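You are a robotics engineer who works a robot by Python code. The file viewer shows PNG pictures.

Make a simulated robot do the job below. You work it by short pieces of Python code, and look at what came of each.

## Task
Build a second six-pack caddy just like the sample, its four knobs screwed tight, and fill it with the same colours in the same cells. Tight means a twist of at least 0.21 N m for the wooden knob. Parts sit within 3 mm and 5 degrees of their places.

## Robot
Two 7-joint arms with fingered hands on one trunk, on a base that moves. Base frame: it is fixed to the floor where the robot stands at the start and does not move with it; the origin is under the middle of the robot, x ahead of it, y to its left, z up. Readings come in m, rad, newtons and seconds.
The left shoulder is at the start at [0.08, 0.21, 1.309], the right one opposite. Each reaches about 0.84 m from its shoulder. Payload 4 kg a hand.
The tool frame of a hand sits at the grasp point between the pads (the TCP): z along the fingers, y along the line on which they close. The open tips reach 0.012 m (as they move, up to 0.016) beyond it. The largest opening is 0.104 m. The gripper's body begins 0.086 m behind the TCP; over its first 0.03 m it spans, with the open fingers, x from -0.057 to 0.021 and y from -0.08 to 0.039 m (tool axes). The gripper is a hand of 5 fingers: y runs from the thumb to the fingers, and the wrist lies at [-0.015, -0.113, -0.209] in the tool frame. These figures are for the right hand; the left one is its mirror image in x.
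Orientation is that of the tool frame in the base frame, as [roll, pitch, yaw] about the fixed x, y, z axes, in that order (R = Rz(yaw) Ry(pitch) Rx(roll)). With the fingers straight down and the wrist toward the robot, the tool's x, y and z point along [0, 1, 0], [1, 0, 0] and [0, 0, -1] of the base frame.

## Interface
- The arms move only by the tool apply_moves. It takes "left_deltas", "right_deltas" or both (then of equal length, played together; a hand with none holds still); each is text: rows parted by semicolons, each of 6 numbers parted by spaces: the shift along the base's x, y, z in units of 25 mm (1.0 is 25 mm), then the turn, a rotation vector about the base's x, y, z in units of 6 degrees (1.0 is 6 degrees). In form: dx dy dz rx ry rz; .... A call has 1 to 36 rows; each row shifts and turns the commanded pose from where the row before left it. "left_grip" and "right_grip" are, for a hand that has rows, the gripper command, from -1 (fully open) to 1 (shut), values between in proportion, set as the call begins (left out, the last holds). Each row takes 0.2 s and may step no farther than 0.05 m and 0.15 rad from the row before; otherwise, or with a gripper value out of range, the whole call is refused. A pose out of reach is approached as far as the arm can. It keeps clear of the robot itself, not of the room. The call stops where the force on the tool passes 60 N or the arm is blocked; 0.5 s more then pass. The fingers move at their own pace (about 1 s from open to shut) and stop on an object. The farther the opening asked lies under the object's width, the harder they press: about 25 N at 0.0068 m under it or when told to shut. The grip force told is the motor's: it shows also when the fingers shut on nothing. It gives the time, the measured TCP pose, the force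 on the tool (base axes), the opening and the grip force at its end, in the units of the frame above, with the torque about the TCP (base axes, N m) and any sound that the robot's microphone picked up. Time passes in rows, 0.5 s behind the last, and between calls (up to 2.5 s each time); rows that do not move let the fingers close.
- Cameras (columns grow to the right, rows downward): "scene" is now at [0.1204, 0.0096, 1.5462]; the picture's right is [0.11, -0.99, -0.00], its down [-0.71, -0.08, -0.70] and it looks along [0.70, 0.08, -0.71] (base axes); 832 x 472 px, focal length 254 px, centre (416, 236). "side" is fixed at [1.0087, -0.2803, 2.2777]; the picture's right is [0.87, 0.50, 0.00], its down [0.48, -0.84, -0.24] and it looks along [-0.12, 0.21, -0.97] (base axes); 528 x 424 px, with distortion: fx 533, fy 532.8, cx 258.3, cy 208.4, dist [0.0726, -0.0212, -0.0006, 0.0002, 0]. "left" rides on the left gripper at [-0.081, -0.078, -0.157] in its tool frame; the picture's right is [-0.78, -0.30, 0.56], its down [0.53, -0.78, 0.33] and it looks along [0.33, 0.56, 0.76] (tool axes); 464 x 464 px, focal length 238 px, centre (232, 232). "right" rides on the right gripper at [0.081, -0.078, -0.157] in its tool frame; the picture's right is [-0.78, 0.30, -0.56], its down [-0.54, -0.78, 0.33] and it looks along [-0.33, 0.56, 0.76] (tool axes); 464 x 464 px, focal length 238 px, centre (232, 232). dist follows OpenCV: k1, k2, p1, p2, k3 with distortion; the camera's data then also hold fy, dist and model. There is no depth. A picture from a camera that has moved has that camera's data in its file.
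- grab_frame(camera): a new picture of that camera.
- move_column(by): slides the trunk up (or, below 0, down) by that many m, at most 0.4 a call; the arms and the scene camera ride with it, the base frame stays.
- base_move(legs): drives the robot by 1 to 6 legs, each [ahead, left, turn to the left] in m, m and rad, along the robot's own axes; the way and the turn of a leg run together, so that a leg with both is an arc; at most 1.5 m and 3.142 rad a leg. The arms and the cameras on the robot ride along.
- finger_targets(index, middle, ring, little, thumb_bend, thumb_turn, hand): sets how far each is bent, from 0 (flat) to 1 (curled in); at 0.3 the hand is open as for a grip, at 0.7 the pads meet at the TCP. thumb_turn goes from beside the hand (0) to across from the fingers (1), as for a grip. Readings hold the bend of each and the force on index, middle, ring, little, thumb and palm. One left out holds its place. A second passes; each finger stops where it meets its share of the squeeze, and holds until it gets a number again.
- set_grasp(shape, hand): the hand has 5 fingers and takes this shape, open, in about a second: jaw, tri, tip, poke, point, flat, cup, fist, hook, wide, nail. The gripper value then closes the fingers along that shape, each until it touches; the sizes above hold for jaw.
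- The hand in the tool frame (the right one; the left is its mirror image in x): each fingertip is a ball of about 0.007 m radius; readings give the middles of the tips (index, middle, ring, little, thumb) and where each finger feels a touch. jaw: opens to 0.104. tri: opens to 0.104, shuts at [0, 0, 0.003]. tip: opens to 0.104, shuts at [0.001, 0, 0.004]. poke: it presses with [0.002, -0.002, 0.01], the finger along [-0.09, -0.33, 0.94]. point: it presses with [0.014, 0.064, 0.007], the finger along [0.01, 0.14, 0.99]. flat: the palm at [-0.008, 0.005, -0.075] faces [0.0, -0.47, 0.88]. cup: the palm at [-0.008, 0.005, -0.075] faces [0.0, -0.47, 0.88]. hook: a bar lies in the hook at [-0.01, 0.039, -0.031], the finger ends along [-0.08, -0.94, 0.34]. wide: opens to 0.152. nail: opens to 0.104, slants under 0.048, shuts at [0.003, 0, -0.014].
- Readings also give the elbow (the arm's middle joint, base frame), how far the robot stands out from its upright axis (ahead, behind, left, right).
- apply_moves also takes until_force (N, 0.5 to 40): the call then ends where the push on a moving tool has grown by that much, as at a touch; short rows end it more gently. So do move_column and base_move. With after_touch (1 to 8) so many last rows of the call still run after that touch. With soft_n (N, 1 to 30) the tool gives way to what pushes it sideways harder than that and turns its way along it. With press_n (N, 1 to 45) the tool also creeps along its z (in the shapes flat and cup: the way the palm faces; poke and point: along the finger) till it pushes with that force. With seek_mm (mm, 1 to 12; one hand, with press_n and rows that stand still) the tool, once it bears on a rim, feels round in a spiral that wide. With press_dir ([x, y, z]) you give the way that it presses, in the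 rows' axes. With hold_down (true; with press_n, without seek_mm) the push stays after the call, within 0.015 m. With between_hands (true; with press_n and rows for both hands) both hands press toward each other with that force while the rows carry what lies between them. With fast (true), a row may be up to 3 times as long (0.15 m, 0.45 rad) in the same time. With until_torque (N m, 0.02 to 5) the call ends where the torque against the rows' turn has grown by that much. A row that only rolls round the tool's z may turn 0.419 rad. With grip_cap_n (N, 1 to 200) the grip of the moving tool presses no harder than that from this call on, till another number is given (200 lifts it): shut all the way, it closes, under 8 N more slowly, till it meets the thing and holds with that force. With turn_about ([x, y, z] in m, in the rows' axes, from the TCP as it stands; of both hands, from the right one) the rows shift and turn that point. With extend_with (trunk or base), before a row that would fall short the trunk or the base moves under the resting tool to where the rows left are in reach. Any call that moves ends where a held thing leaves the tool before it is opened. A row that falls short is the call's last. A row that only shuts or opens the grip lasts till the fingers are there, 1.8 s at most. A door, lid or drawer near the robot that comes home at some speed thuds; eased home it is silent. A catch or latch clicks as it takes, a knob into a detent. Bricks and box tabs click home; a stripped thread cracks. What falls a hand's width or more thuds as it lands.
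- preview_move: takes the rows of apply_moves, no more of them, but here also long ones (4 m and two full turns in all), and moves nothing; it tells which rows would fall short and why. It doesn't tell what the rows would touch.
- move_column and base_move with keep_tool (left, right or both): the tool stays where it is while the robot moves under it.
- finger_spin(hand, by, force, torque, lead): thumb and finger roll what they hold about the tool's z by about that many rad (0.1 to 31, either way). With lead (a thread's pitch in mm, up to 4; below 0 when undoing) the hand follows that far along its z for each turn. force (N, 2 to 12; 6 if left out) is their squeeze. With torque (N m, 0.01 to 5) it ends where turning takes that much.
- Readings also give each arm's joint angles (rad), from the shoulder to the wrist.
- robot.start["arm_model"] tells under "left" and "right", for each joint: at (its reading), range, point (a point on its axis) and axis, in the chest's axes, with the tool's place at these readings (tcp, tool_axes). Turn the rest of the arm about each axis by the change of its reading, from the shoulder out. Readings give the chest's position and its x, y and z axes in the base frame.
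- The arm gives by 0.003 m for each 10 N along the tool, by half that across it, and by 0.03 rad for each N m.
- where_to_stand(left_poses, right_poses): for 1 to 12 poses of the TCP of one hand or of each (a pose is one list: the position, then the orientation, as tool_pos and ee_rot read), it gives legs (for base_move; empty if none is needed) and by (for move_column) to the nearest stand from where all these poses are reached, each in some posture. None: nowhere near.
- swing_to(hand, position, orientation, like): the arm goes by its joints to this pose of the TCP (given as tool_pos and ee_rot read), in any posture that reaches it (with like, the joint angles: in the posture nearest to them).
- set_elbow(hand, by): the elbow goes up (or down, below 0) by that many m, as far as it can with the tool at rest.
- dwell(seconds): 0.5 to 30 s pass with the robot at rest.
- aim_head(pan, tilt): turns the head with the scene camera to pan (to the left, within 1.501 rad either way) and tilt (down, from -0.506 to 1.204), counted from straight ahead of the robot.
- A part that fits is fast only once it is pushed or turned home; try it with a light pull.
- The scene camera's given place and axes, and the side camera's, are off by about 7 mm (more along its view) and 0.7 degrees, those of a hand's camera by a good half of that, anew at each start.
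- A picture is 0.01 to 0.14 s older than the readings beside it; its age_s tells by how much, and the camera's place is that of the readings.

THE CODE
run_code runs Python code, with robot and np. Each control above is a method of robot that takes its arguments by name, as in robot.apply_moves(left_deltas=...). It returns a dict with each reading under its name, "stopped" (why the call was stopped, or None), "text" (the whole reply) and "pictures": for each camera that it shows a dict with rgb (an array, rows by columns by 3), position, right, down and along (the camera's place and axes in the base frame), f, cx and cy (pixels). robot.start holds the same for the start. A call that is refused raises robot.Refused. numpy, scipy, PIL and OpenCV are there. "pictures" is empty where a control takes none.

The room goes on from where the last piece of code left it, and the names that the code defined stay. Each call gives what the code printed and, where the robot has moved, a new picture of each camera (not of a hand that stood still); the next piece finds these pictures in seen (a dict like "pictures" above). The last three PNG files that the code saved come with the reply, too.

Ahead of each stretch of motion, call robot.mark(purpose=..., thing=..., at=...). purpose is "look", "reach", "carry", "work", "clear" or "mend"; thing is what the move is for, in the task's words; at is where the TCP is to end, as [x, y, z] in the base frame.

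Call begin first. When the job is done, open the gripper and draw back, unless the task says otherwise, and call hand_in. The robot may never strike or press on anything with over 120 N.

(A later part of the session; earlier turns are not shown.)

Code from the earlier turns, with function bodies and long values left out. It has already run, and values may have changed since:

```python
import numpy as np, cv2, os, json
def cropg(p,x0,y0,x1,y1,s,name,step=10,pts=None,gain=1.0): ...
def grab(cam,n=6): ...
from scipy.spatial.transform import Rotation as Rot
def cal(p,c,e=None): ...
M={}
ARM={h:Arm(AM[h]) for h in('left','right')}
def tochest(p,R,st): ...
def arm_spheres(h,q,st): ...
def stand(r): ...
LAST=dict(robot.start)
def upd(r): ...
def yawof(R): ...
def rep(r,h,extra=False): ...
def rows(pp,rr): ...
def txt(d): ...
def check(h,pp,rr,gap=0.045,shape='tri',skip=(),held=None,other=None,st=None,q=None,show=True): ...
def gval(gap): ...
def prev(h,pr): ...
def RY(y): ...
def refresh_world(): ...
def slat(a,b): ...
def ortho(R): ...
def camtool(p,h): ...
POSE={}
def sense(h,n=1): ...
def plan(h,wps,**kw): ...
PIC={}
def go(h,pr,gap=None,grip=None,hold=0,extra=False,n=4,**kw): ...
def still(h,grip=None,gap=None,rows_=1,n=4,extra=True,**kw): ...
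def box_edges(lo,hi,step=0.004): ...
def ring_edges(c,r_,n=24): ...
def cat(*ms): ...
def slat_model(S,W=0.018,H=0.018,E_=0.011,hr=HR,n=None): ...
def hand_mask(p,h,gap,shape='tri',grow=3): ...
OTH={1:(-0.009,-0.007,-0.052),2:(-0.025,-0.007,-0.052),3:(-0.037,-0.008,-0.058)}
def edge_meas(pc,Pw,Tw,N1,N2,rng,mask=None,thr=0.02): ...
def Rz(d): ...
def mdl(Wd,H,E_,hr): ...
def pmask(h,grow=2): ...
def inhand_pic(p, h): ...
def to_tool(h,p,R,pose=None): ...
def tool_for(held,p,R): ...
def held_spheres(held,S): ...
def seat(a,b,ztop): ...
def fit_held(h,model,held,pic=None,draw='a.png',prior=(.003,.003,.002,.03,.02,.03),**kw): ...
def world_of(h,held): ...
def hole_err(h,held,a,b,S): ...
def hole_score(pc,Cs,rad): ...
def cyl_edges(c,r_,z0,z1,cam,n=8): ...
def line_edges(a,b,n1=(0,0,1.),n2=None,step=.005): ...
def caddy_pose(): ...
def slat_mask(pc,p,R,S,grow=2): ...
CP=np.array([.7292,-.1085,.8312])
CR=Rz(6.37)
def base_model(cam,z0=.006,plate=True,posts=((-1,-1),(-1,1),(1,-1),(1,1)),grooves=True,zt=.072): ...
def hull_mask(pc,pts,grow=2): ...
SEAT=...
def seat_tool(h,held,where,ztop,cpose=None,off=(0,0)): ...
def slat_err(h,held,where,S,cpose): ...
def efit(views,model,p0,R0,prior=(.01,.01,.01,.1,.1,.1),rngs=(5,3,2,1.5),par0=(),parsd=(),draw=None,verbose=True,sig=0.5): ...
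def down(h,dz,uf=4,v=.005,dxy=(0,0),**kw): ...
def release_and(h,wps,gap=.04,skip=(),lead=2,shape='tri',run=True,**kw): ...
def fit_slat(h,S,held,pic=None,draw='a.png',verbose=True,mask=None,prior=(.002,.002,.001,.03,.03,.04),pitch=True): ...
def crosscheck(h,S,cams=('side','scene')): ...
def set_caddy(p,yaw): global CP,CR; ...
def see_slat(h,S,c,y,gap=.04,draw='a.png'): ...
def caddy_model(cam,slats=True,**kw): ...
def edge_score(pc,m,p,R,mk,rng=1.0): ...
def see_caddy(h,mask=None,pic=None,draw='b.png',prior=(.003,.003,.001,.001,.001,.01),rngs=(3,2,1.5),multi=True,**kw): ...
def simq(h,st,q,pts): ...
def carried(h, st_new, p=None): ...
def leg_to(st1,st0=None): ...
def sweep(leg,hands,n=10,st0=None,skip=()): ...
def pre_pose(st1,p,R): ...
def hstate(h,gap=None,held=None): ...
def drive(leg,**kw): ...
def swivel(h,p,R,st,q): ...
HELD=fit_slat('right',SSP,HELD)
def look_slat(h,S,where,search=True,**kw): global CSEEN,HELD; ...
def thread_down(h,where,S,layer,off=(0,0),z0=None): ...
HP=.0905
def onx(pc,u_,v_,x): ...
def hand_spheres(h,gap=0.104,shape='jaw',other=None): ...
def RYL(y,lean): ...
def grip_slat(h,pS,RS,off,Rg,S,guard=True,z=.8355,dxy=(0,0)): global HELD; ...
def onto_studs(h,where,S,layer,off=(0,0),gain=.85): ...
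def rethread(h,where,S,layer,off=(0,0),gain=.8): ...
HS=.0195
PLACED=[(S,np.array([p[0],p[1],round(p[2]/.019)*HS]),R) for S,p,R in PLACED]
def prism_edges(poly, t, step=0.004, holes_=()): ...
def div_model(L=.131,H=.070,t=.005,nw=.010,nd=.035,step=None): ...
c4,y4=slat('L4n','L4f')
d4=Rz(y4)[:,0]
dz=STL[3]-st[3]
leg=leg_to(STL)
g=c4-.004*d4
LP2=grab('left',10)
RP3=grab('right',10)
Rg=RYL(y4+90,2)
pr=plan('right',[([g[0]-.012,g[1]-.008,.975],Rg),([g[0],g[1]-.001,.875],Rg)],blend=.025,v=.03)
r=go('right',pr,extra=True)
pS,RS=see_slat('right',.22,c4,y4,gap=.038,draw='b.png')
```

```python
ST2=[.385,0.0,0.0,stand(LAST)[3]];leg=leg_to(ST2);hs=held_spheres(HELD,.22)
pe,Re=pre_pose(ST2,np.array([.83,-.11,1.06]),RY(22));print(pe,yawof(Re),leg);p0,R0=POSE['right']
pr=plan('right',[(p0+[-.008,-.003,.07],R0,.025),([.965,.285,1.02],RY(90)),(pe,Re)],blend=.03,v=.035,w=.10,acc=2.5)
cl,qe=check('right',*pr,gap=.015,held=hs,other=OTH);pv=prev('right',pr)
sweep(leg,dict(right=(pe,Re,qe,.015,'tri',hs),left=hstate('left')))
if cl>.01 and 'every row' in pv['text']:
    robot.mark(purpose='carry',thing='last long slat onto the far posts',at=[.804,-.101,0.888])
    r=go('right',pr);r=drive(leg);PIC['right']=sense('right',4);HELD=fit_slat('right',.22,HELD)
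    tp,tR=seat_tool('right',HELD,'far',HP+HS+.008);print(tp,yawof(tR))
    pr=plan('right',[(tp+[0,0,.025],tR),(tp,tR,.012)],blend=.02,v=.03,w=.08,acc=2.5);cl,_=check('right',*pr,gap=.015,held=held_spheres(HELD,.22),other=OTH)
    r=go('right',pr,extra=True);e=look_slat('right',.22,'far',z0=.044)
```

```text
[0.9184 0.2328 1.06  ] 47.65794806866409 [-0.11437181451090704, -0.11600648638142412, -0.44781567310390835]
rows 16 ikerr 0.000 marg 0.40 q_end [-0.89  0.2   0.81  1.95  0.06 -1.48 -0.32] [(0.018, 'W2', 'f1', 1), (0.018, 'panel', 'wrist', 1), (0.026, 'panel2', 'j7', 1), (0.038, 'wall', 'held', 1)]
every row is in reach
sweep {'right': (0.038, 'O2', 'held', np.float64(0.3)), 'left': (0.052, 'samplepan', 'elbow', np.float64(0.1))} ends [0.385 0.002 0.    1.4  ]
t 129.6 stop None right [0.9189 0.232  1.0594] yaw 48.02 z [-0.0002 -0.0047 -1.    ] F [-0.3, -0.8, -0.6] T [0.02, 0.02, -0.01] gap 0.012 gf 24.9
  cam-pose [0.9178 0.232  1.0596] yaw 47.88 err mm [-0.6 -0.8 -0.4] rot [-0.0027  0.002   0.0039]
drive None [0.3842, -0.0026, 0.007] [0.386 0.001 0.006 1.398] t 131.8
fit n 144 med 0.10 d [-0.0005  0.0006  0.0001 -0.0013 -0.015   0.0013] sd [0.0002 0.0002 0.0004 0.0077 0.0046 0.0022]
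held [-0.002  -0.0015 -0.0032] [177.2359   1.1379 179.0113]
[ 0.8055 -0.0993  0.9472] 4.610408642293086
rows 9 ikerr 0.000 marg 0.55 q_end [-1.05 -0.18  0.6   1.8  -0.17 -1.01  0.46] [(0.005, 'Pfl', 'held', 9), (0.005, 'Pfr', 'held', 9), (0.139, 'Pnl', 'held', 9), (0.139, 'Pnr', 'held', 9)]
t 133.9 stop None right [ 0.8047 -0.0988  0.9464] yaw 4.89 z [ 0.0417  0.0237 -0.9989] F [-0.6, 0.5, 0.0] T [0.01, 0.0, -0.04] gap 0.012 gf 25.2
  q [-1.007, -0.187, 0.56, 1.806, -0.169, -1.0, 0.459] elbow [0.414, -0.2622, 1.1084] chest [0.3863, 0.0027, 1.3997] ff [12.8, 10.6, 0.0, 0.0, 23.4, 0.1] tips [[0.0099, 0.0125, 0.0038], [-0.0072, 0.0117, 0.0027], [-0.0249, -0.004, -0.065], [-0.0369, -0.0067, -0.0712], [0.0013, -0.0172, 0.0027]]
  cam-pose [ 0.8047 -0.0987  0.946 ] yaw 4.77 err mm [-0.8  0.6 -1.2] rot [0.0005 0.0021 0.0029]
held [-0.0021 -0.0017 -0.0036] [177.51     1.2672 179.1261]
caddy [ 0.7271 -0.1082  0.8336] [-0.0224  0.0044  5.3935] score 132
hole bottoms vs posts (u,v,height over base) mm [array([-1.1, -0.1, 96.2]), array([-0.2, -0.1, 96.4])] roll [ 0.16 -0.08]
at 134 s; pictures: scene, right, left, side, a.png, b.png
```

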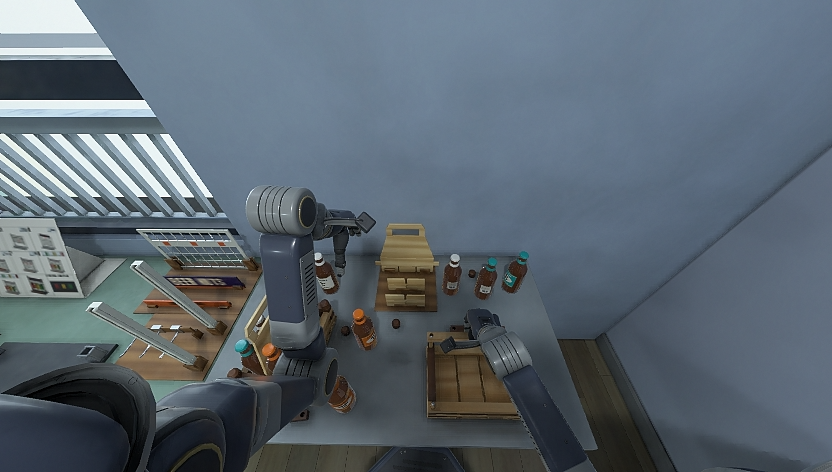

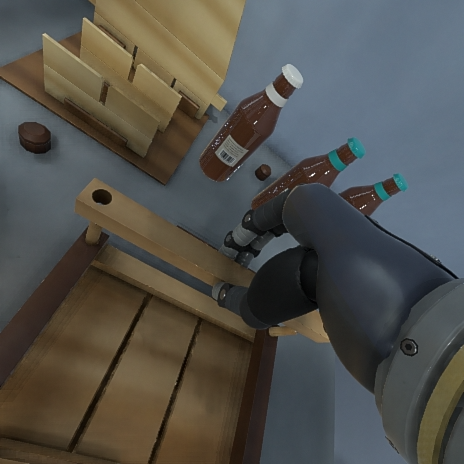

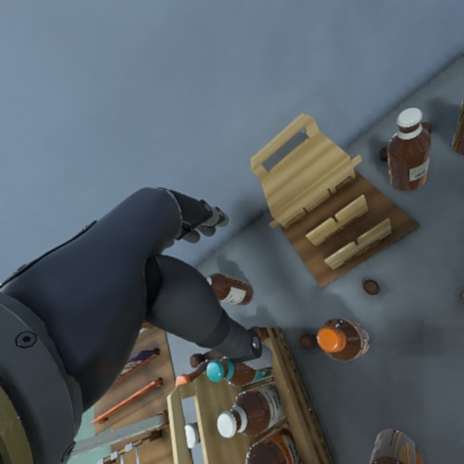

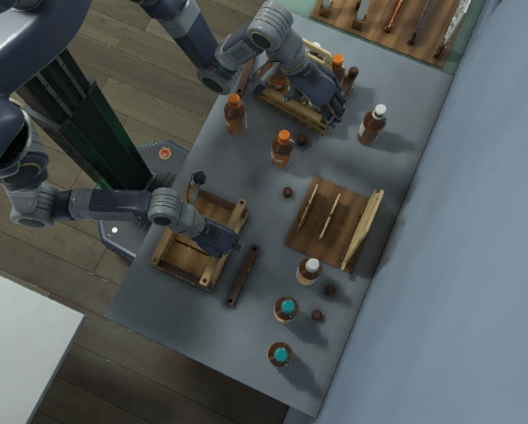

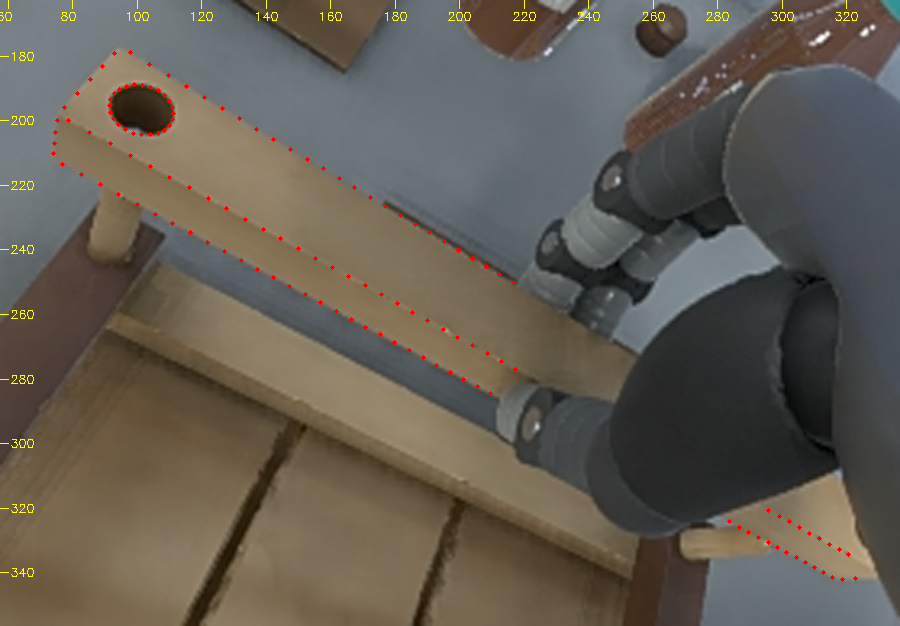

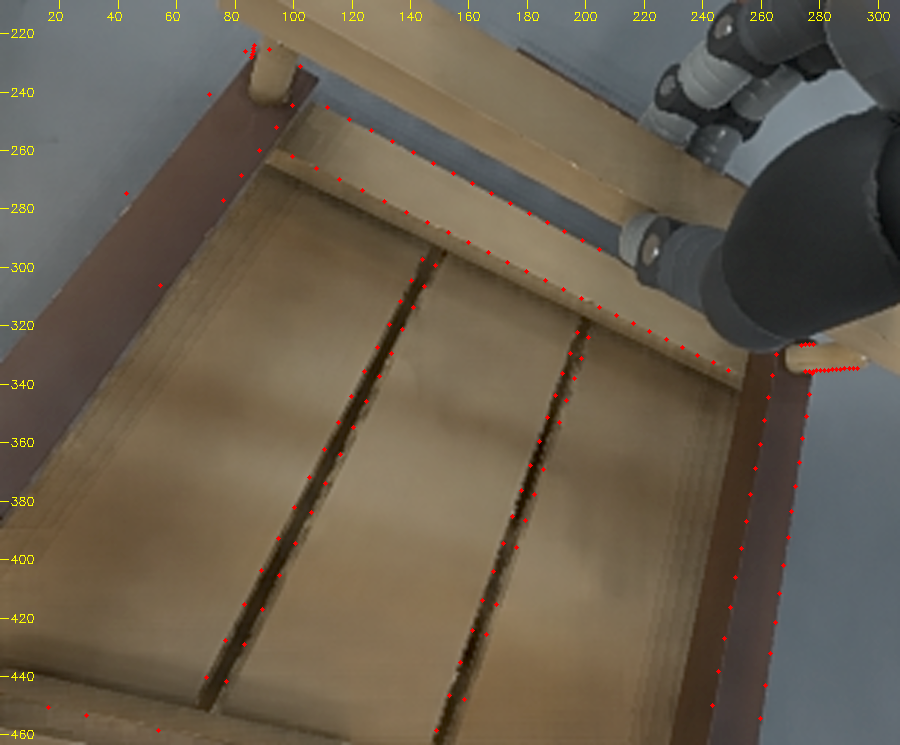

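```python
def see_caddy(h,mask=None,pic=None,draw='b.png',prior=(.003,.003,.0015,.001,.001,.01),rngs=(3,2,1.5),multi=True,**kw):
    pc=cal(pic or PIC[h],h);cam=CR.T@(pc['position']-CP);m=caddy_model(cam,**kw);mk=mask
    if h in('left','right'): mk=pmask(h) if mask is None else mask|pmask(h)
    res=[];vd=(CP-pc['position']);vd/=np.linalg.norm(vd)
    st_=[(np.zeros(3),rngs),(np.zeros(3),(5,4,3,2,1.5))]+([(CR@np.array(o),(2.5,2,1.5)) for o in[(.002,0,0),(-.002,0,0),(0,.002,0),(0,-.002,0),(0,-.002,-.002),(0,.002,-.002),(0,.002,.002),(0,-.002,.002)]] if multi else [])
    for o,rg in st_:
        p,R,_=efit([(pc,mk)],m,CP+o,CR,prior=prior,rngs=rg,verbose=False);res.append((edge_score(pc,m,p,R,mk),p,R))
    res.sort(key=lambda x:-x[0]);best=res[0]
    if multi: print([(round(s),np.round((p-CP)*1e3,1).tolist()) for s,p,R in res[:5]])
    p,R,_=efit([(pc,mk)],m,best[1],best[2],prior=(.003,.003,.0003,.0003,.0003,.01),rngs=(1.5,),draw=[draw] if draw else None,verbose=False);print('caddy',p,Rot.from_matrix(R).as_euler('xyz',True),'score %.0f'%best[0]);return p,R
e=look_slat('right',.22,'far',z0=.044);crosscheck('right',.22)
SD=grab('side');cs=see_caddy('side',pic=SD,draw='c.png',z0=.044,prior=(.003,.003,.0003,.0003,.0003,.01),rngs=(1.5,1),multi=False)
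```

```text
held [-0.0021 -0.0018 -0.0037] [177.5658   1.2591 179.1225]
[(130, [-0.3, 0.8, 1.3]), (129, [0.1, 0.3, 0.3]), (129, [0.1, 0.3, 0.2]), (129, [0.1, 0.3, 0.3]), (128, [0.1, 0.3, 0.1])]
caddy [ 0.7273 -0.1083  0.8334] [-0.0174  0.0183  5.3368] score 130
hole bottoms vs posts (u,v,height over base) mm [array([-1.4,  0.1, 96.5]), array([-0.2,  0.1, 96.7])] roll [ 0.21 -0.08]
side -1 hole in caddy frame [0.0752 0.1122 0.1171] score 0.74
side 1 hole in caddy frame [ 0.0758 -0.1087  0.1173] score 0.84
scene -1 hole in caddy frame [0.0777 0.1112 0.1171] score 0.85
caddy [ 0.7283 -0.1096  0.8322] [ 0.0021 -0.0005  5.6715] score 203
at 134 s; pictures: a.png, b.png, c.png
```

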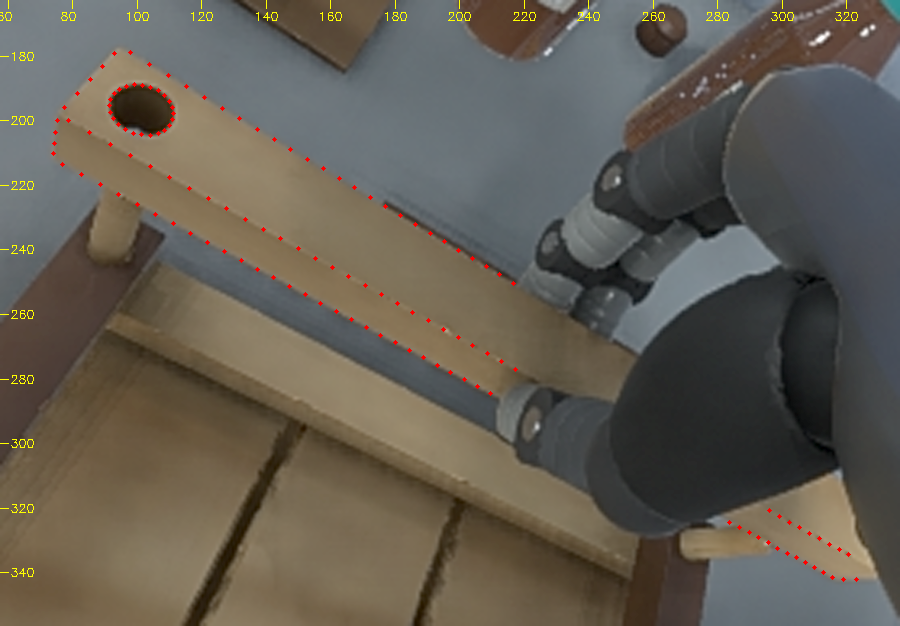

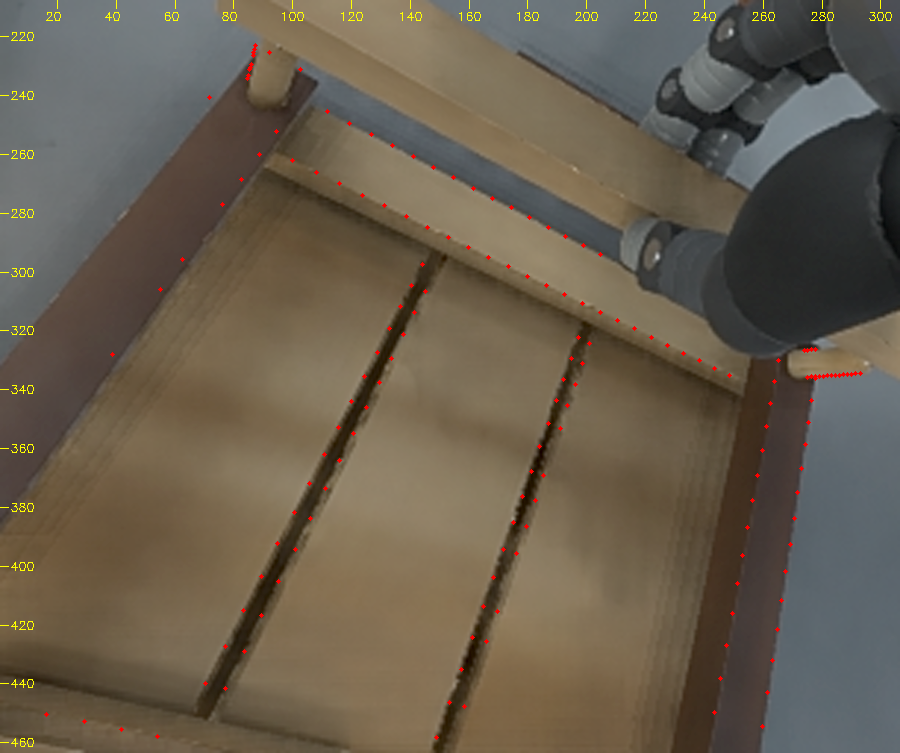

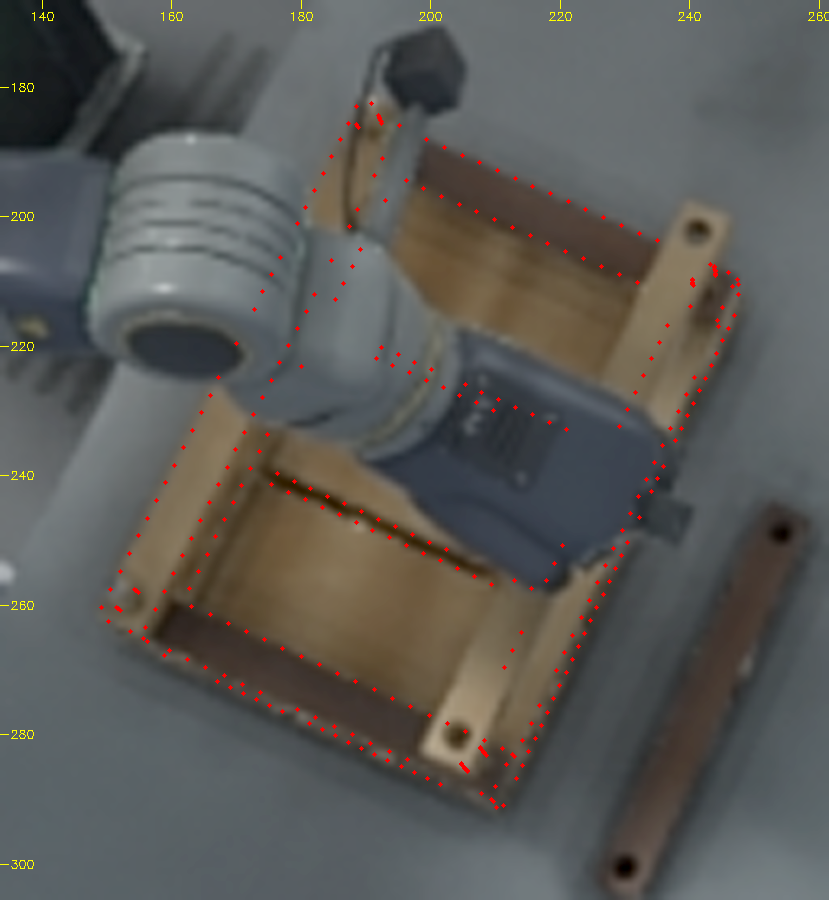

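```python
ok=onto_studs('right','far',.22,2,off=(.0003,-.0005))
if ok: ok=rethread('right','far',.22,2,off=(.0003,-.0002))
print(ok)
```

```text
t 135.2 stop None right [ 0.8064 -0.0986  0.9318] yaw 4.31 z [ 0.0448  0.0255 -0.9987] F [0.5, 0.6, -0.1] T [-0.01, -0.02, -0.01] gap 0.012 gf 25.1
  cam-pose [ 0.8063 -0.0982  0.9326] yaw 4.25 err mm [0.6 1.  0.8] rot [-0.0027 -0.0043 -0.0037]
held [-0.0021 -0.0018 -0.0037] [177.5449   1.2363 179.118 ]
caddy [ 0.7275 -0.108   0.8336] [-0.0337  0.0261  5.18  ] score 106
hole bottoms vs posts (u,v,height over base) mm [array([ 0.6,  0.4, 82.9]), array([ 0.4,  0.4, 83.4])] roll [ 0.21 -0.15]
hole bottoms vs posts (u,v,height over base) mm [array([ 0.6,  0.4, 82.9]), array([ 0.4,  0.4, 83.4])] roll [ 0.21 -0.15]
t 138.7 stop stopped in row 13 (right hand): the force on the tool changed by as much as was asked; the commanded pose now lies on the row's line, as far along as the tool got right [ 0.8065 -0.0986  0.8879] yaw 4.31 z [ 0.0408  0.0252 -0.9989] F [-0.3, 0.2, 1.6] T [0.05, 0.01, -0.04] gap 0.012 gf 25.1
  cam-pose [ 0.806  -0.0974  0.888 ] yaw 4.25 err mm [-0.2  1.4  3.5] rot [ 0.001  -0.0027 -0.0009]
held [-0.0025 -0.0019 -0.0039] [177.7636   1.1533 178.7888]
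caddy [ 0.7291 -0.1074  0.8298] [0.0018 0.0017 5.3402] score 65
hole bottoms vs posts (u,v,height over base) mm [array([-1.5,  0.3, 42.6]), array([-1. ,  0.3, 42.2])] roll [0.38 0.11]
True
at 139 s; pictures: scene, right, side, a.png, b.png
```

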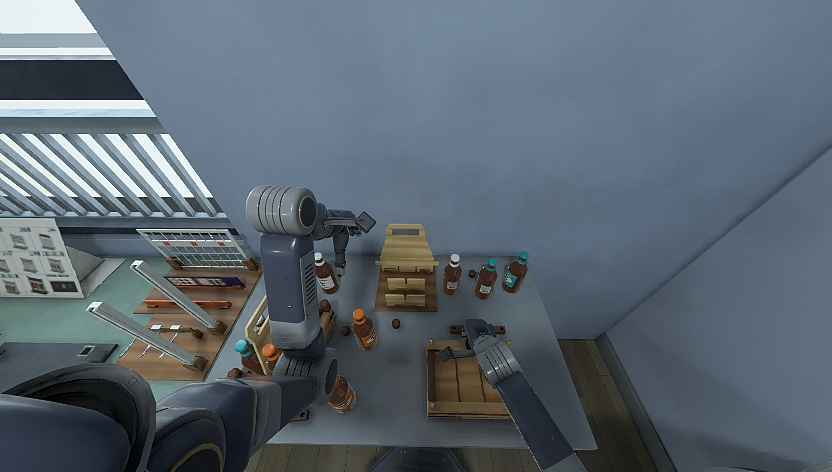

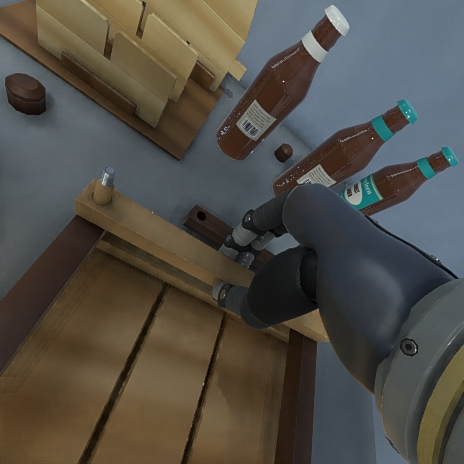

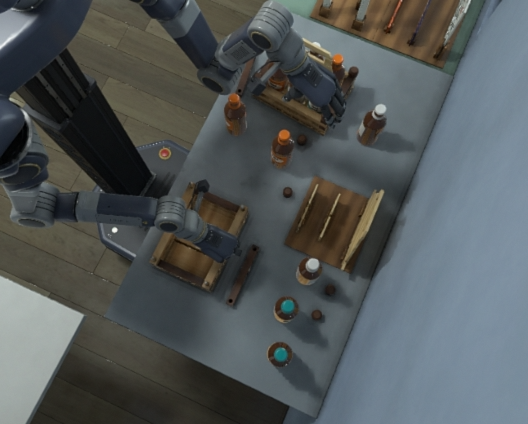

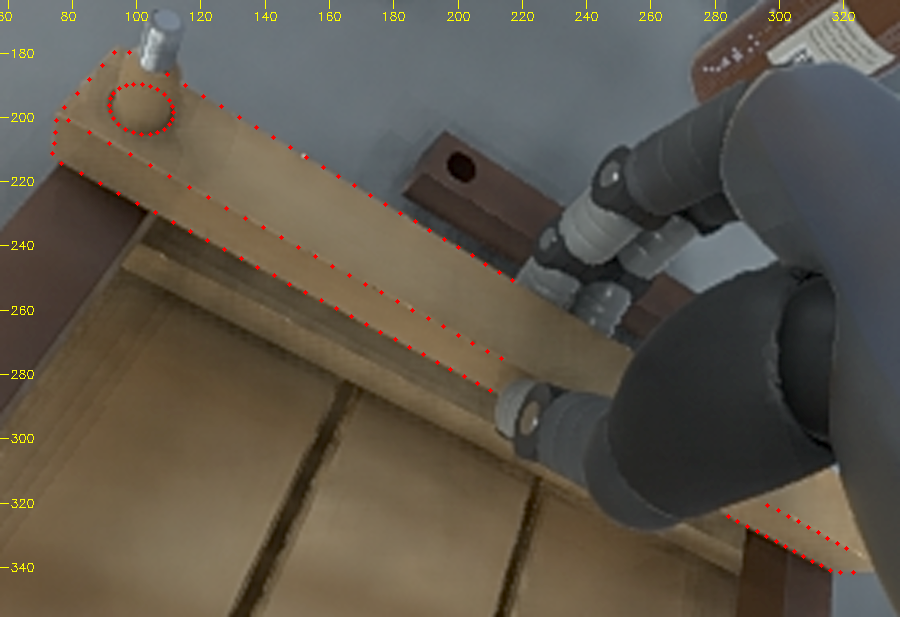

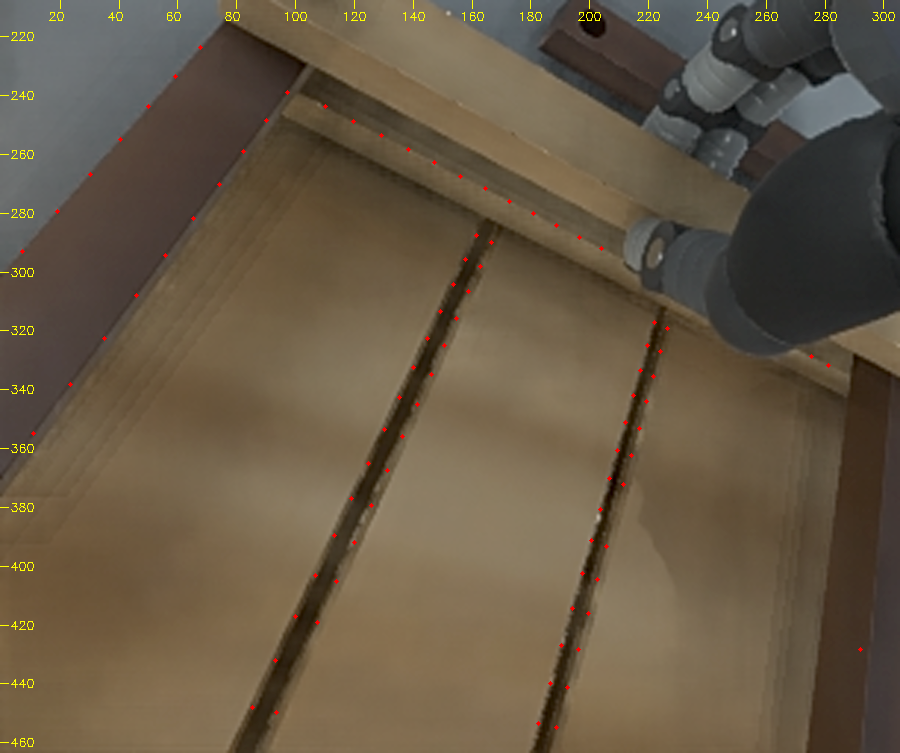

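```python
PLACED.append((.22,SEAT['far'][0]+[0,0,3*HS],SEAT['far'][1]));set_caddy([.728,-.1088],5.4)
def div_model(L=.132,H=.070,t=.0045,nw=.0075,nd=.034,step=None,ch=.003,bottom=True):
    return prism_edges([(-L/2,-H),(L/2,-H),(L/2,0),(nw/2+ch,0),(nw/2,-ch*1.5),(nw/2,-nd),(-nw/2,-nd),(-nw/2,-ch*1.5),(-nw/2-ch,0),(-L/2,0)],t,step)
PL4=PIC['right'];LP3=grab('left',8)
mk=hand_mask(RP3,'right',.039)
for nm,p0_ in(('v1',[.943,.1055,.895]),('v2',[1.0075,.112,.895])):
    o=efit([(cal(RP3,'right'),mk),(cal(PL4,'right'),None)],div_model,np.array(p0_),Rz(95.7),prior=(.003,.003,.003,.03,.003,.02),rngs=(3,2,1.5,1),par0=(.132,.07,.0045,.0075,.034),parsd=(.002,.002,.0005,.001,.002),draw=['a.png','b.png'] if nm=='v1' else ['c.png']);print(nm,o[0],Rot.from_matrix(o[1]).as_euler('xyz',True),o[2]);M[nm]=o
```

```text
fit n 230 med 0.19 d [-0.0002  0.0031  0.0012 -0.01   -0.0011 -0.0041  0.1318  0.0694  0.004
  0.0067  0.0341] sd [0.0001 0.0001 0.0002 0.0052 0.0021 0.0024 0.0003 0.0006 0.0001 0.0002
 0.0003]
v1 [0.9399 0.1049 0.8962] [-0.571  -0.0624 95.4665] [0.1318 0.0694 0.004  0.0067 0.0341]
fit n 214 med 0.25 d [-0.0001  0.0015  0.0017  0.0448 -0.001  -0.0096  0.1323  0.0693  0.0012
  0.0072  0.0313] sd [0.0001 0.0002 0.0002 0.0077 0.0024 0.0044 0.0003 0.0007 0.0002 0.0002
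 0.0003]
v2 [1.006  0.1118 0.8967] [ 2.5671 -0.0423 95.1498] [0.1323 0.0693 0.0012 0.0072 0.0313]
at 139 s; pictures: a.png, b.png, c.png
```

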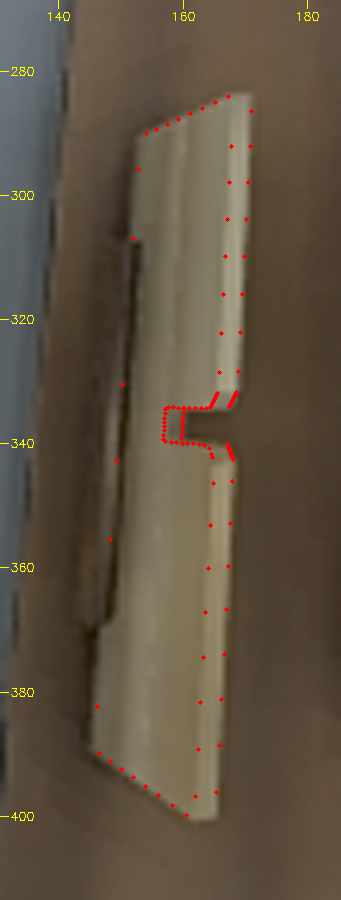

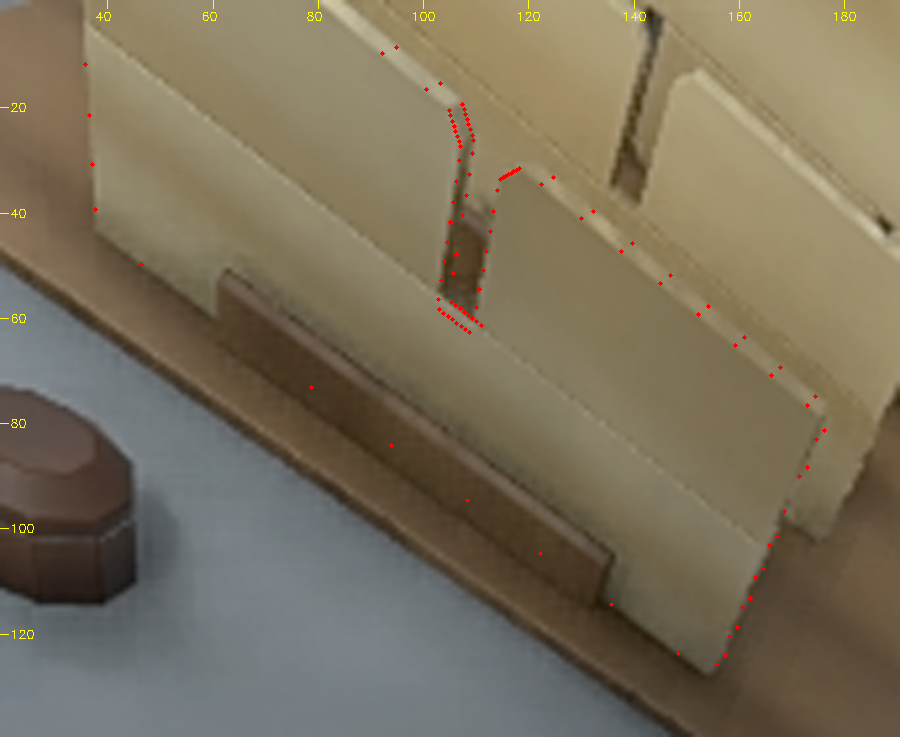

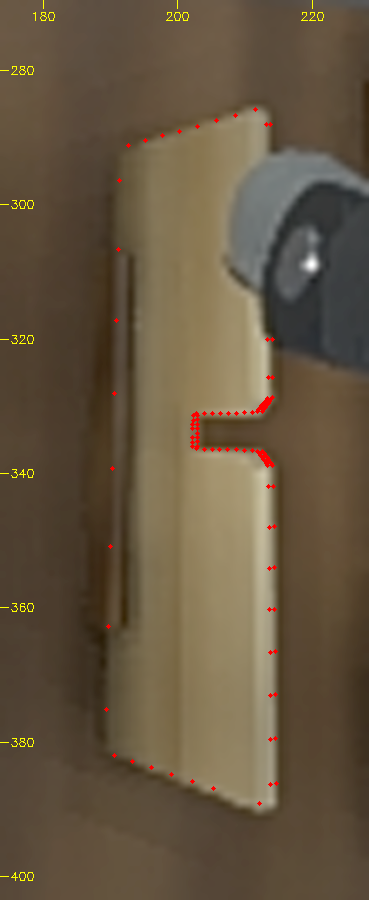

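```python
DV=div_model(.132,.0695,.004,.0067,.034,step=.004)
def go2(prs,gaps={},n=4,**kw):
    ds={h:rows(*pr) for h,pr in prs.items()};N=max(len(d) for d in ds.values());a={}
    for h,d in ds.items():
        a[h+'_deltas']=txt(np.vstack([d,np.zeros((N-len(d),6))]))
        if h in gaps: a[h+'_grip']=gval(gaps[h])
    r=upd(robot.apply_moves(**a,**kw));POSE.clear()
    for h in prs:
        PIC[h]=sense(h,n);rep(r,h,True);p,R=POSE[h];print('  cam-pose',p,'err mm',np.round((p-prs[h][0][-1])*1000,1),'rot',np.round(Rot.from_matrix(R@prs[h][1][-1].as_matrix().T).as_rotvec(),4))
    return r
def body(h,p,R,q,gap,shape='tri'):
    c,rr,n=hand_spheres(h,gap,shape,OTH);c2,r2,n2=arm_spheres(h,q,stand(LAST));return np.vstack([c@R.T+p,c2]),np.concatenate([rr,r2])
def between(prl,prr,gl=.03,gr=.03):
    st=stand(LAST);q={h:np.array(LAST[h+'_joint angles']) for h in('left','right')};N=max(len(prl[0]),len(prr[0]));w=9
    for i in range(N):
        b=[]
        for h,pr,g_ in(('left',prl,gl),('right',prr,gr)):
            k=min(i,len(pr[0])-1);R=pr[1][k].as_matrix();q[h]=ARM[h].ik(*tochest(pr[0][k],R,st),q[h],None,n=20)[0];b.append(body(h,pr[0][k],R,q[h],g_))
        w=min(w,(np.linalg.norm(b[0][0][:,None]-b[1][0][None],axis=2)-b[0][1][:,None]-b[1][1][None]).min())
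    print('between arms %.3f'%w);return w
def hold_path(h):
    if h not in POSE: sense(h)
    return np.array([POSE[h][0]]),Rot.from_matrix([POSE[h][1]])
V1=(np.array([.940,.105,.896]),Rz(95.5));V2=(np.array([1.005,.1115,.896]),Rz(95.4))
p0,R0=POSE['right']
prR,cl=release_and('right',[(p0+[0,0,.06],R0),([.81,-.22,.975],RYL(50,12)),([.815,-.30,.945],RYL(95,22))],blend=.03,gap=.03);prev('right',prR)
g=V1[0]+.023*V1[1][:,0];sense('left')
prL=plan('left',[([g[0]-.01,g[1]+.005,1.02],RY(5.5)),([g[0],g[1],.925],RY(5.5))],blend=.04);cl2,_=check('left',*prL,gap=.03,other=OTH);prev('left',prL);between(prL,prR)
```

```text
rows 16 ikerr 0.158 marg 0.02 q_end [-1.85 -0.94  1.59  0.69  2.06 -1.6  -2.14] [(0.037, 'Pfr', 'th', 7), (0.091, 'Pfl', 'f0', 1), (0.123, 'Pnr', 'th', 7), (0.137, 'Pnl', 'cam', 1)]
every row is in reach
rows 10 ikerr 0.000 marg 0.08 q_end [-0.12  0.31 -0.15  1.29 -0.2  -0.99  0.42] [(0.024, 'v1', 'f0', 10), (0.042, 'v2', 'f1', 10), (0.07, 'O1', 'elbow', 2), (0.07, 'O2', 'palm', 10)]
every row is in reach
between arms 0.176
at 139 s; pictures: scene, side
```

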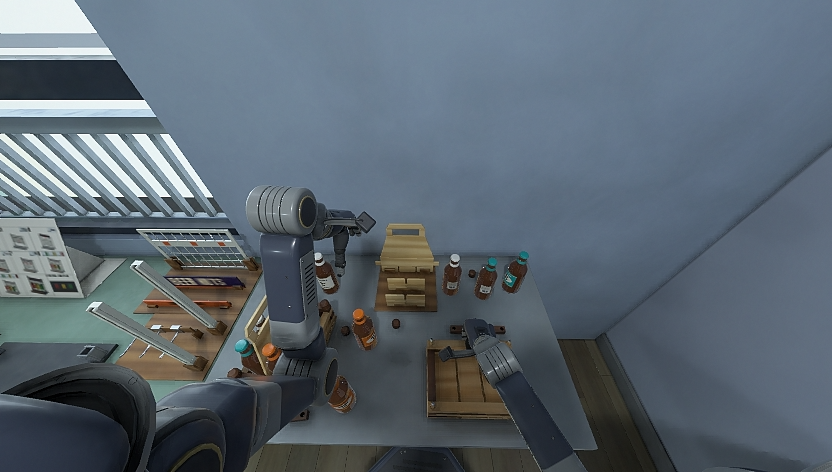

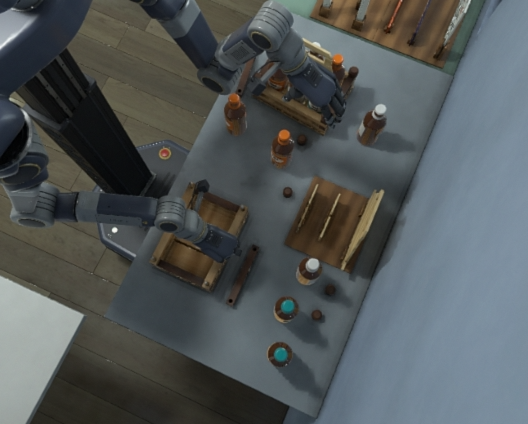

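```python
def trace(h,pr,st=None):
    st=st or stand(LAST);q=np.array(LAST[h+'_joint angles'])
    for i in range(0,len(pr[0])):
        q,e,ps=ARM[h].ik(*tochest(pr[0][i],pr[1][i].as_matrix(),st),q,None,n=20)
        if i%2==0 or i==len(pr[0])-1: print(i,np.round(q,2),round(e,3),np.round(Rot.from_euler('z',st[2]).apply(ps[3])+[st[0],st[1],st[3]],2))
for wps in ([(p0+[0,0,.06],R0),([.85,-.16,.985],RYL(20,5)),([.85,-.25,.98],RYL(45,10)),([.825,-.30,.95],RYL(85,18))],):
    prR,cl=release_and('right',wps,blend=.03,gap=.03);trace('right',prR)
```

```text
rows 15 ikerr 0.019 marg 0.02 q_end [ 0.32  0.65  0.71  0.83  0.31 -1.99 -2.21] [(0.049, 'Pfr', 'th', 6), (0.091, 'Pfl', 'f0', 1), (0.109, 'T1', 'f1', 5), (0.136, 'Pnr', 'palm', 1)]
0 [-0.99 -0.18  0.53  1.61 -0.22 -0.81  0.53] 0.0 [ 0.42 -0.26  1.11]
2 [-0.99 -0.18  0.53  1.61 -0.22 -0.81  0.53] 0.0 [ 0.42 -0.26  1.11]
4 [-0.98 -0.18  0.56  1.76 -0.16 -0.95  0.45] 0.0 [ 0.42 -0.26  1.11]
6 [-0.91 -0.08  0.83  1.8   0.21 -1.04 -0.21] 0.0 [ 0.43 -0.23  1.1 ]
8 [-0.75  0.08  1.06  1.72  0.51 -1.25 -0.88] 0.0 [ 0.46 -0.18  1.1 ]
10 [-0.42  0.3   1.12  1.56  0.53 -1.58 -1.4 ] 0.0 [ 0.53 -0.16  1.11]
12 [-0.14  0.44  1.03  1.36  0.47 -1.8  -1.72] 0.0 [ 0.58 -0.17  1.12]
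14 [ 0.08  0.55  0.92  1.14  0.38 -1.94 -1.97] 0.0 [ 0.61 -0.2   1.14]
16 [ 0.28  0.64  0.77  0.89  0.31 -1.99 -2.18] 0.015 [ 0.63 -0.24  1.15]
17 [ 0.32  0.65  0.71  0.83  0.31 -1.99 -2.21] 0.019 [ 0.63 -0.25  1.15]
at 139 s; pictures: none, as the robot has not moved
```

```python
prR,cl=release_and('right',[(p0+[0,0,.06],R0),([.85,-.16,.985],RYL(20,5)),([.85,-.25,.975],RYL(45,8)),([.825,-.295,.94],RYL(72,10))],blend=.03,gap=.03);prev('right',prR)
robot.mark(purpose='reach',thing='front divider',at=[float(g[0]),float(g[1]),0.885])
r=upd(robot.set_grasp(shape='tri',hand='left'))
sense('left');prL=plan('left',[([g[0]-.01,g[1]+.005,1.02],RY(5.5)),([g[0],g[1],.925],RY(5.5))],blend=.04,v=.03)
r=go2(dict(left=prL,right=prR),gaps=dict(left=.03,right=.03))
def see_div(h,V,gap,draw='a.png',prior=(.003,.003,.002,.02,.003,.02)):
    p,R,_=efit([(cal(PIC[h],h),hand_mask(PIC[h],h,gap))],DV,*V,prior=prior,draw=[draw]);print(p,Rot.from_matrix(R).as_euler('xyz',True));return p,R
Vs=see_div('left',V1,.03)
CSEEN=see_caddy('right',z0=.06)
```

```text
rows 13 ikerr 0.000 marg 0.11 q_end [ 0.1   0.53  0.89  1.11  0.3  -1.9  -2.04] [(0.048, 'Pfr', 'th', 6), (0.091, 'Pfl', 'f0', 1), (0.109, 'T1', 'f1', 5), (0.136, 'Pnr', 'palm', 1)]
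every row is in reach
t 143.9 stop None left [0.9358 0.128  0.9269] yaw 5.40 z [ 0.0037 -0.0007 -1.    ] F [-0.8, 0.0, 0.1] T [0.01, -0.02, 0.01] gap 0.0306 gf 0.0
  q [-0.113, 0.291, -0.143, 1.318, -0.201, -0.998, 0.41] elbow [0.5273, 0.2068, 1.1078] chest [0.3872, 0.0024, 1.399] ff [0.0, 0.1, 0.0, 0.1, 0.0, 0.0] tips [[-0.0087, 0.0226, 0.0031], [0.008, 0.0215, 0.003], [0.0245, -0.0065, -0.0545], [0.0367, -0.0081, -0.0617], [-0.0006, -0.0225, 0.0034]]
  cam-pose [0.9372 0.1279 0.9266] err mm [-0.6  0.   1.6] rot [-0.002  -0.0035 -0.0013]
t 143.9 stop None right [ 0.8239 -0.2983  0.9392] yaw 72.10 z [ 0.0528  0.1603 -0.9857] F [-0.9, -0.3, 0.5] T [-0.01, 0.0, 0.03] gap 0.03 gf 0.1
  q [0.117, 0.52, 0.862, 1.127, 0.328, -1.906, -2.032] elbow [0.602, -0.2054, 1.1303] chest [0.3872, 0.0024, 1.399] ff [0.0, 0.1, 0.0, 0.1, 0.0, 0.0] tips [[0.0093, 0.0216, 0.0032], [-0.0084, 0.0217, 0.0039], [-0.0245, -0.0065, -0.0561], [-0.0364, -0.0078, -0.0622], [-0.0008, -0.023, 0.003]]
  cam-pose [ 0.8246 -0.297   0.9382] err mm [-0.4 -2.  -1.8] rot [-0.0013  0.0006 -0.0003]
fit n 126 med 0.11 d [-0.0007 -0.0011  0.0007 -0.0512  0.0015  0.0006] sd [0.0001 0.0002 0.0006 0.0023 0.0026 0.0023]
[0.9411 0.1044 0.8967] [-2.9312  0.0892 95.5312]
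[(307, [0.5, 0.5, -0.6]), (307, [0.5, 0.5, -0.6]), (307, [0.5, 0.5, -0.6]), (307, [0.5, 0.5, -0.6]), (307, [0.5, 0.5, -0.6])]
caddy [ 0.7285 -0.1083  0.8317] [ 0.0136 -0.0273  5.4503] score 307
at 144 s; pictures: scene, right, left, side, a.png, b.png
```

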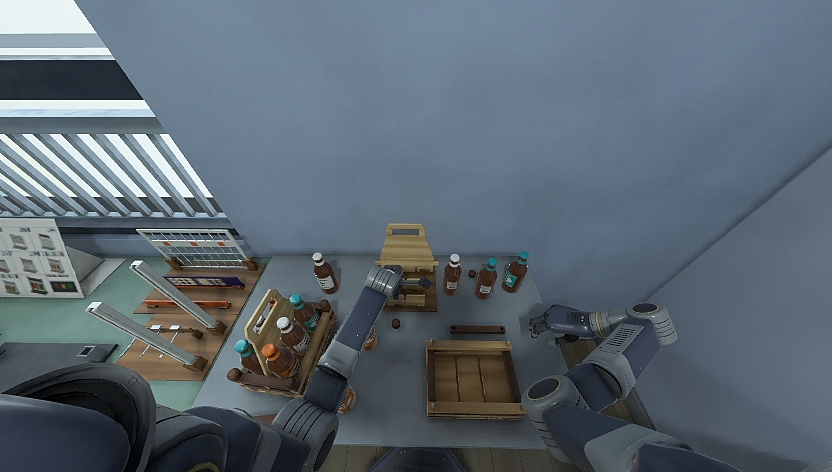

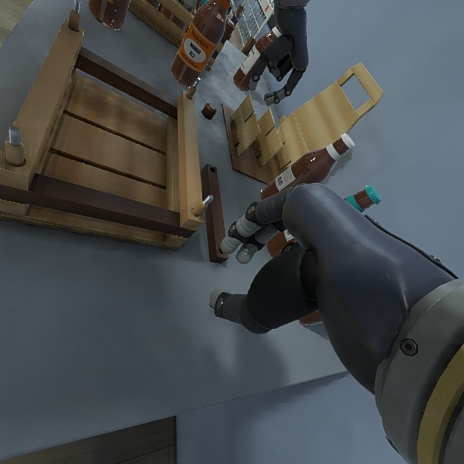

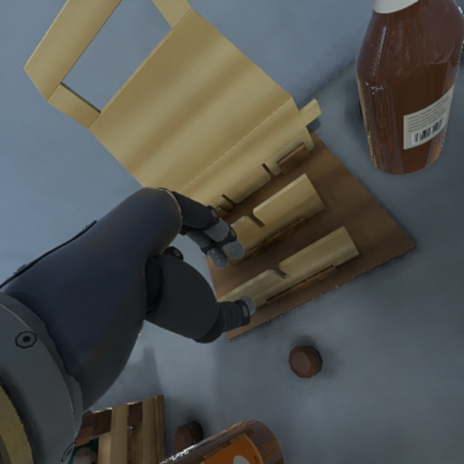

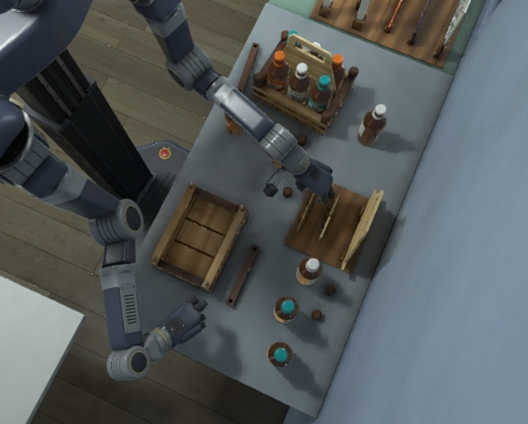

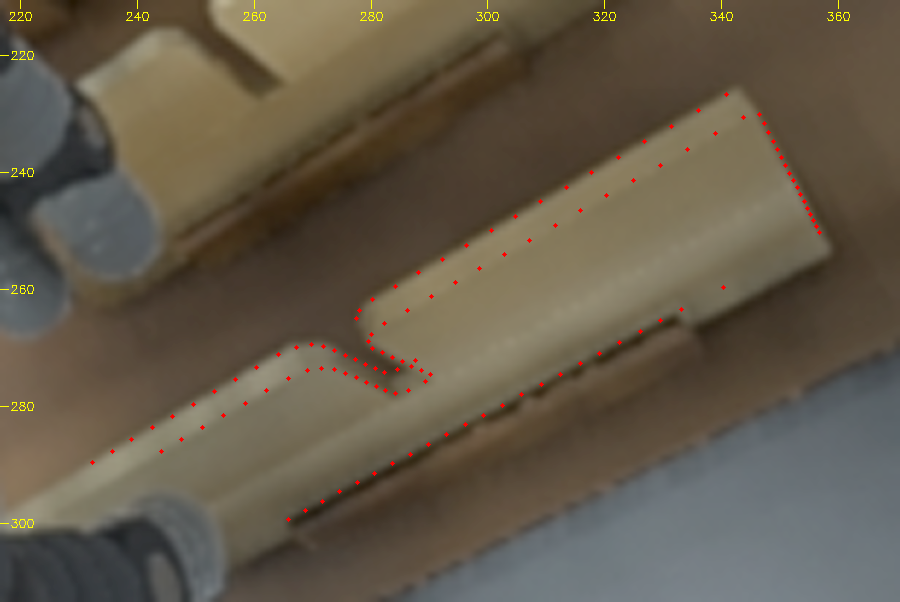

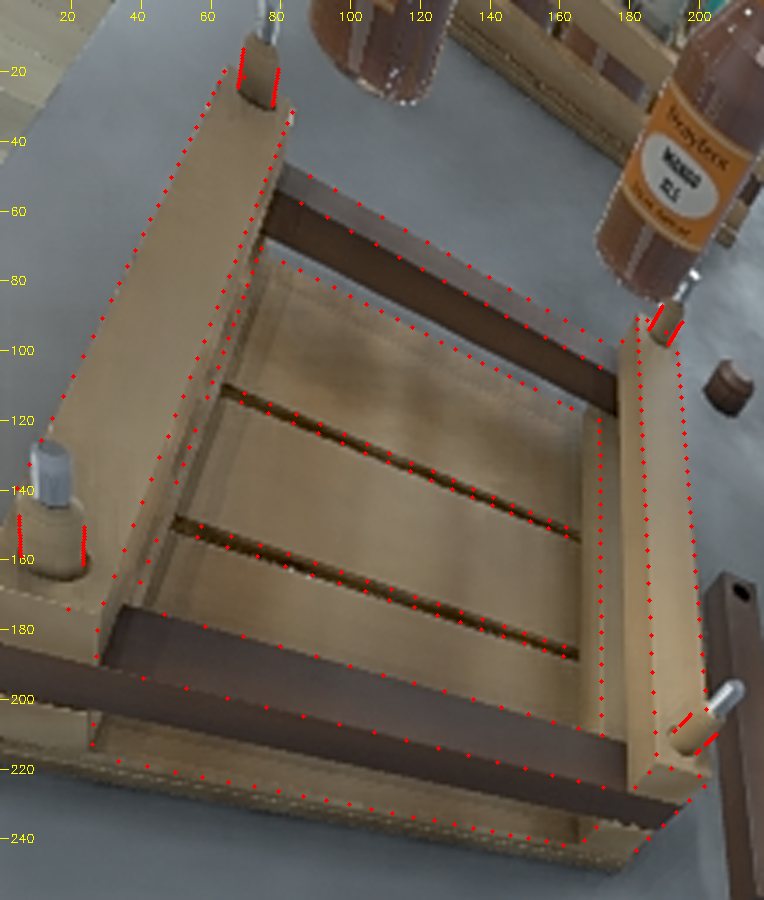

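```python
set_caddy([.7283,-.1085],5.45);RPO=PIC['right']
cropg(RPO,230,0,330,115,9,'c.png',10,gain=1.8)
Vs=(Vs[0],Rz(95.5));g=Vs[0]+.021*Vs[1][:,0]-[0,0,.022]
r=go('left',plan('left',[([g[0],g[1],.905],RY(5.5)),(g,RY(5.5))],v=.005,acc=1,blend=.005),until_force=2.5)
if not r['stopped']:
    h0=to_tool('left',*Vs);r=still('left',grip=1,rows_=2)
    def fit_div(h,held,draw='a.png',prior=(.002,.002,.002,.05,.02,.05),rngs=(5,3,2,1.5),model=None):
        p,R,_=efit([(inhand_pic(PIC[h],h),pmask(h,3))],model or DV,*held,prior=prior,rngs=rngs,draw=[draw] if draw else None);print('held',p,Rot.from_matrix(R).as_euler('xyz',True));return p,R
    HD=fit_div('left',h0,prior=(.002,.002,.001,.01,.003,.03))
```

```text
t 146.7 stop None left [0.9386 0.1246 0.8752] yaw 5.40 z [ 0.0015  0.0011 -1.    ] F [-0.5, 0.5, -0.2] T [-0.04, -0.01, 0.01] gap 0.0306 gf 0.1
  cam-pose [0.9372 0.1245 0.8747] yaw 5.47 err mm [-2.  -0.8  0. ] rot [ 0.001   0.0002 -0.0005]
t 149.0 stop None left [0.9388 0.1246 0.8752] yaw 5.51 z [ 0.0035  0.0013 -1.    ] F [0.8, -0.2, -0.1] T [0.04, -0.07, 0.06] gap 0.0 gf 24.7
  q [-0.129, 0.298, -0.147, 1.14, -0.243, -0.836, 0.48] elbow [0.5322, 0.2071, 1.1054] chest [0.3876, 0.0023, 1.399] ff [14.2, 10.3, 0.0, 0.0, 23.1, 0.1] tips [[-0.0131, 0.0036, 0.0037], [0.0095, 0.0041, 0.0033], [0.0253, -0.0074, -0.0624], [0.0364, -0.0069, -0.0675], [-0.0009, -0.0095, 0.0031]]
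  cam-pose [0.9374 0.1246 0.8747] yaw 5.59
fit n 90 med 0.30 d [ 0.0002  0.0015 -0.0002 -0.0345 -0.0025 -0.0398] sd [0.0001 0.0002 0.0005 0.0031 0.0025 0.0042]
held [-0.0202  0.0005 -0.0218] [178.0158   0.1279   2.2459]
at 149 s; pictures: scene, left, side, c.png, a.png
```

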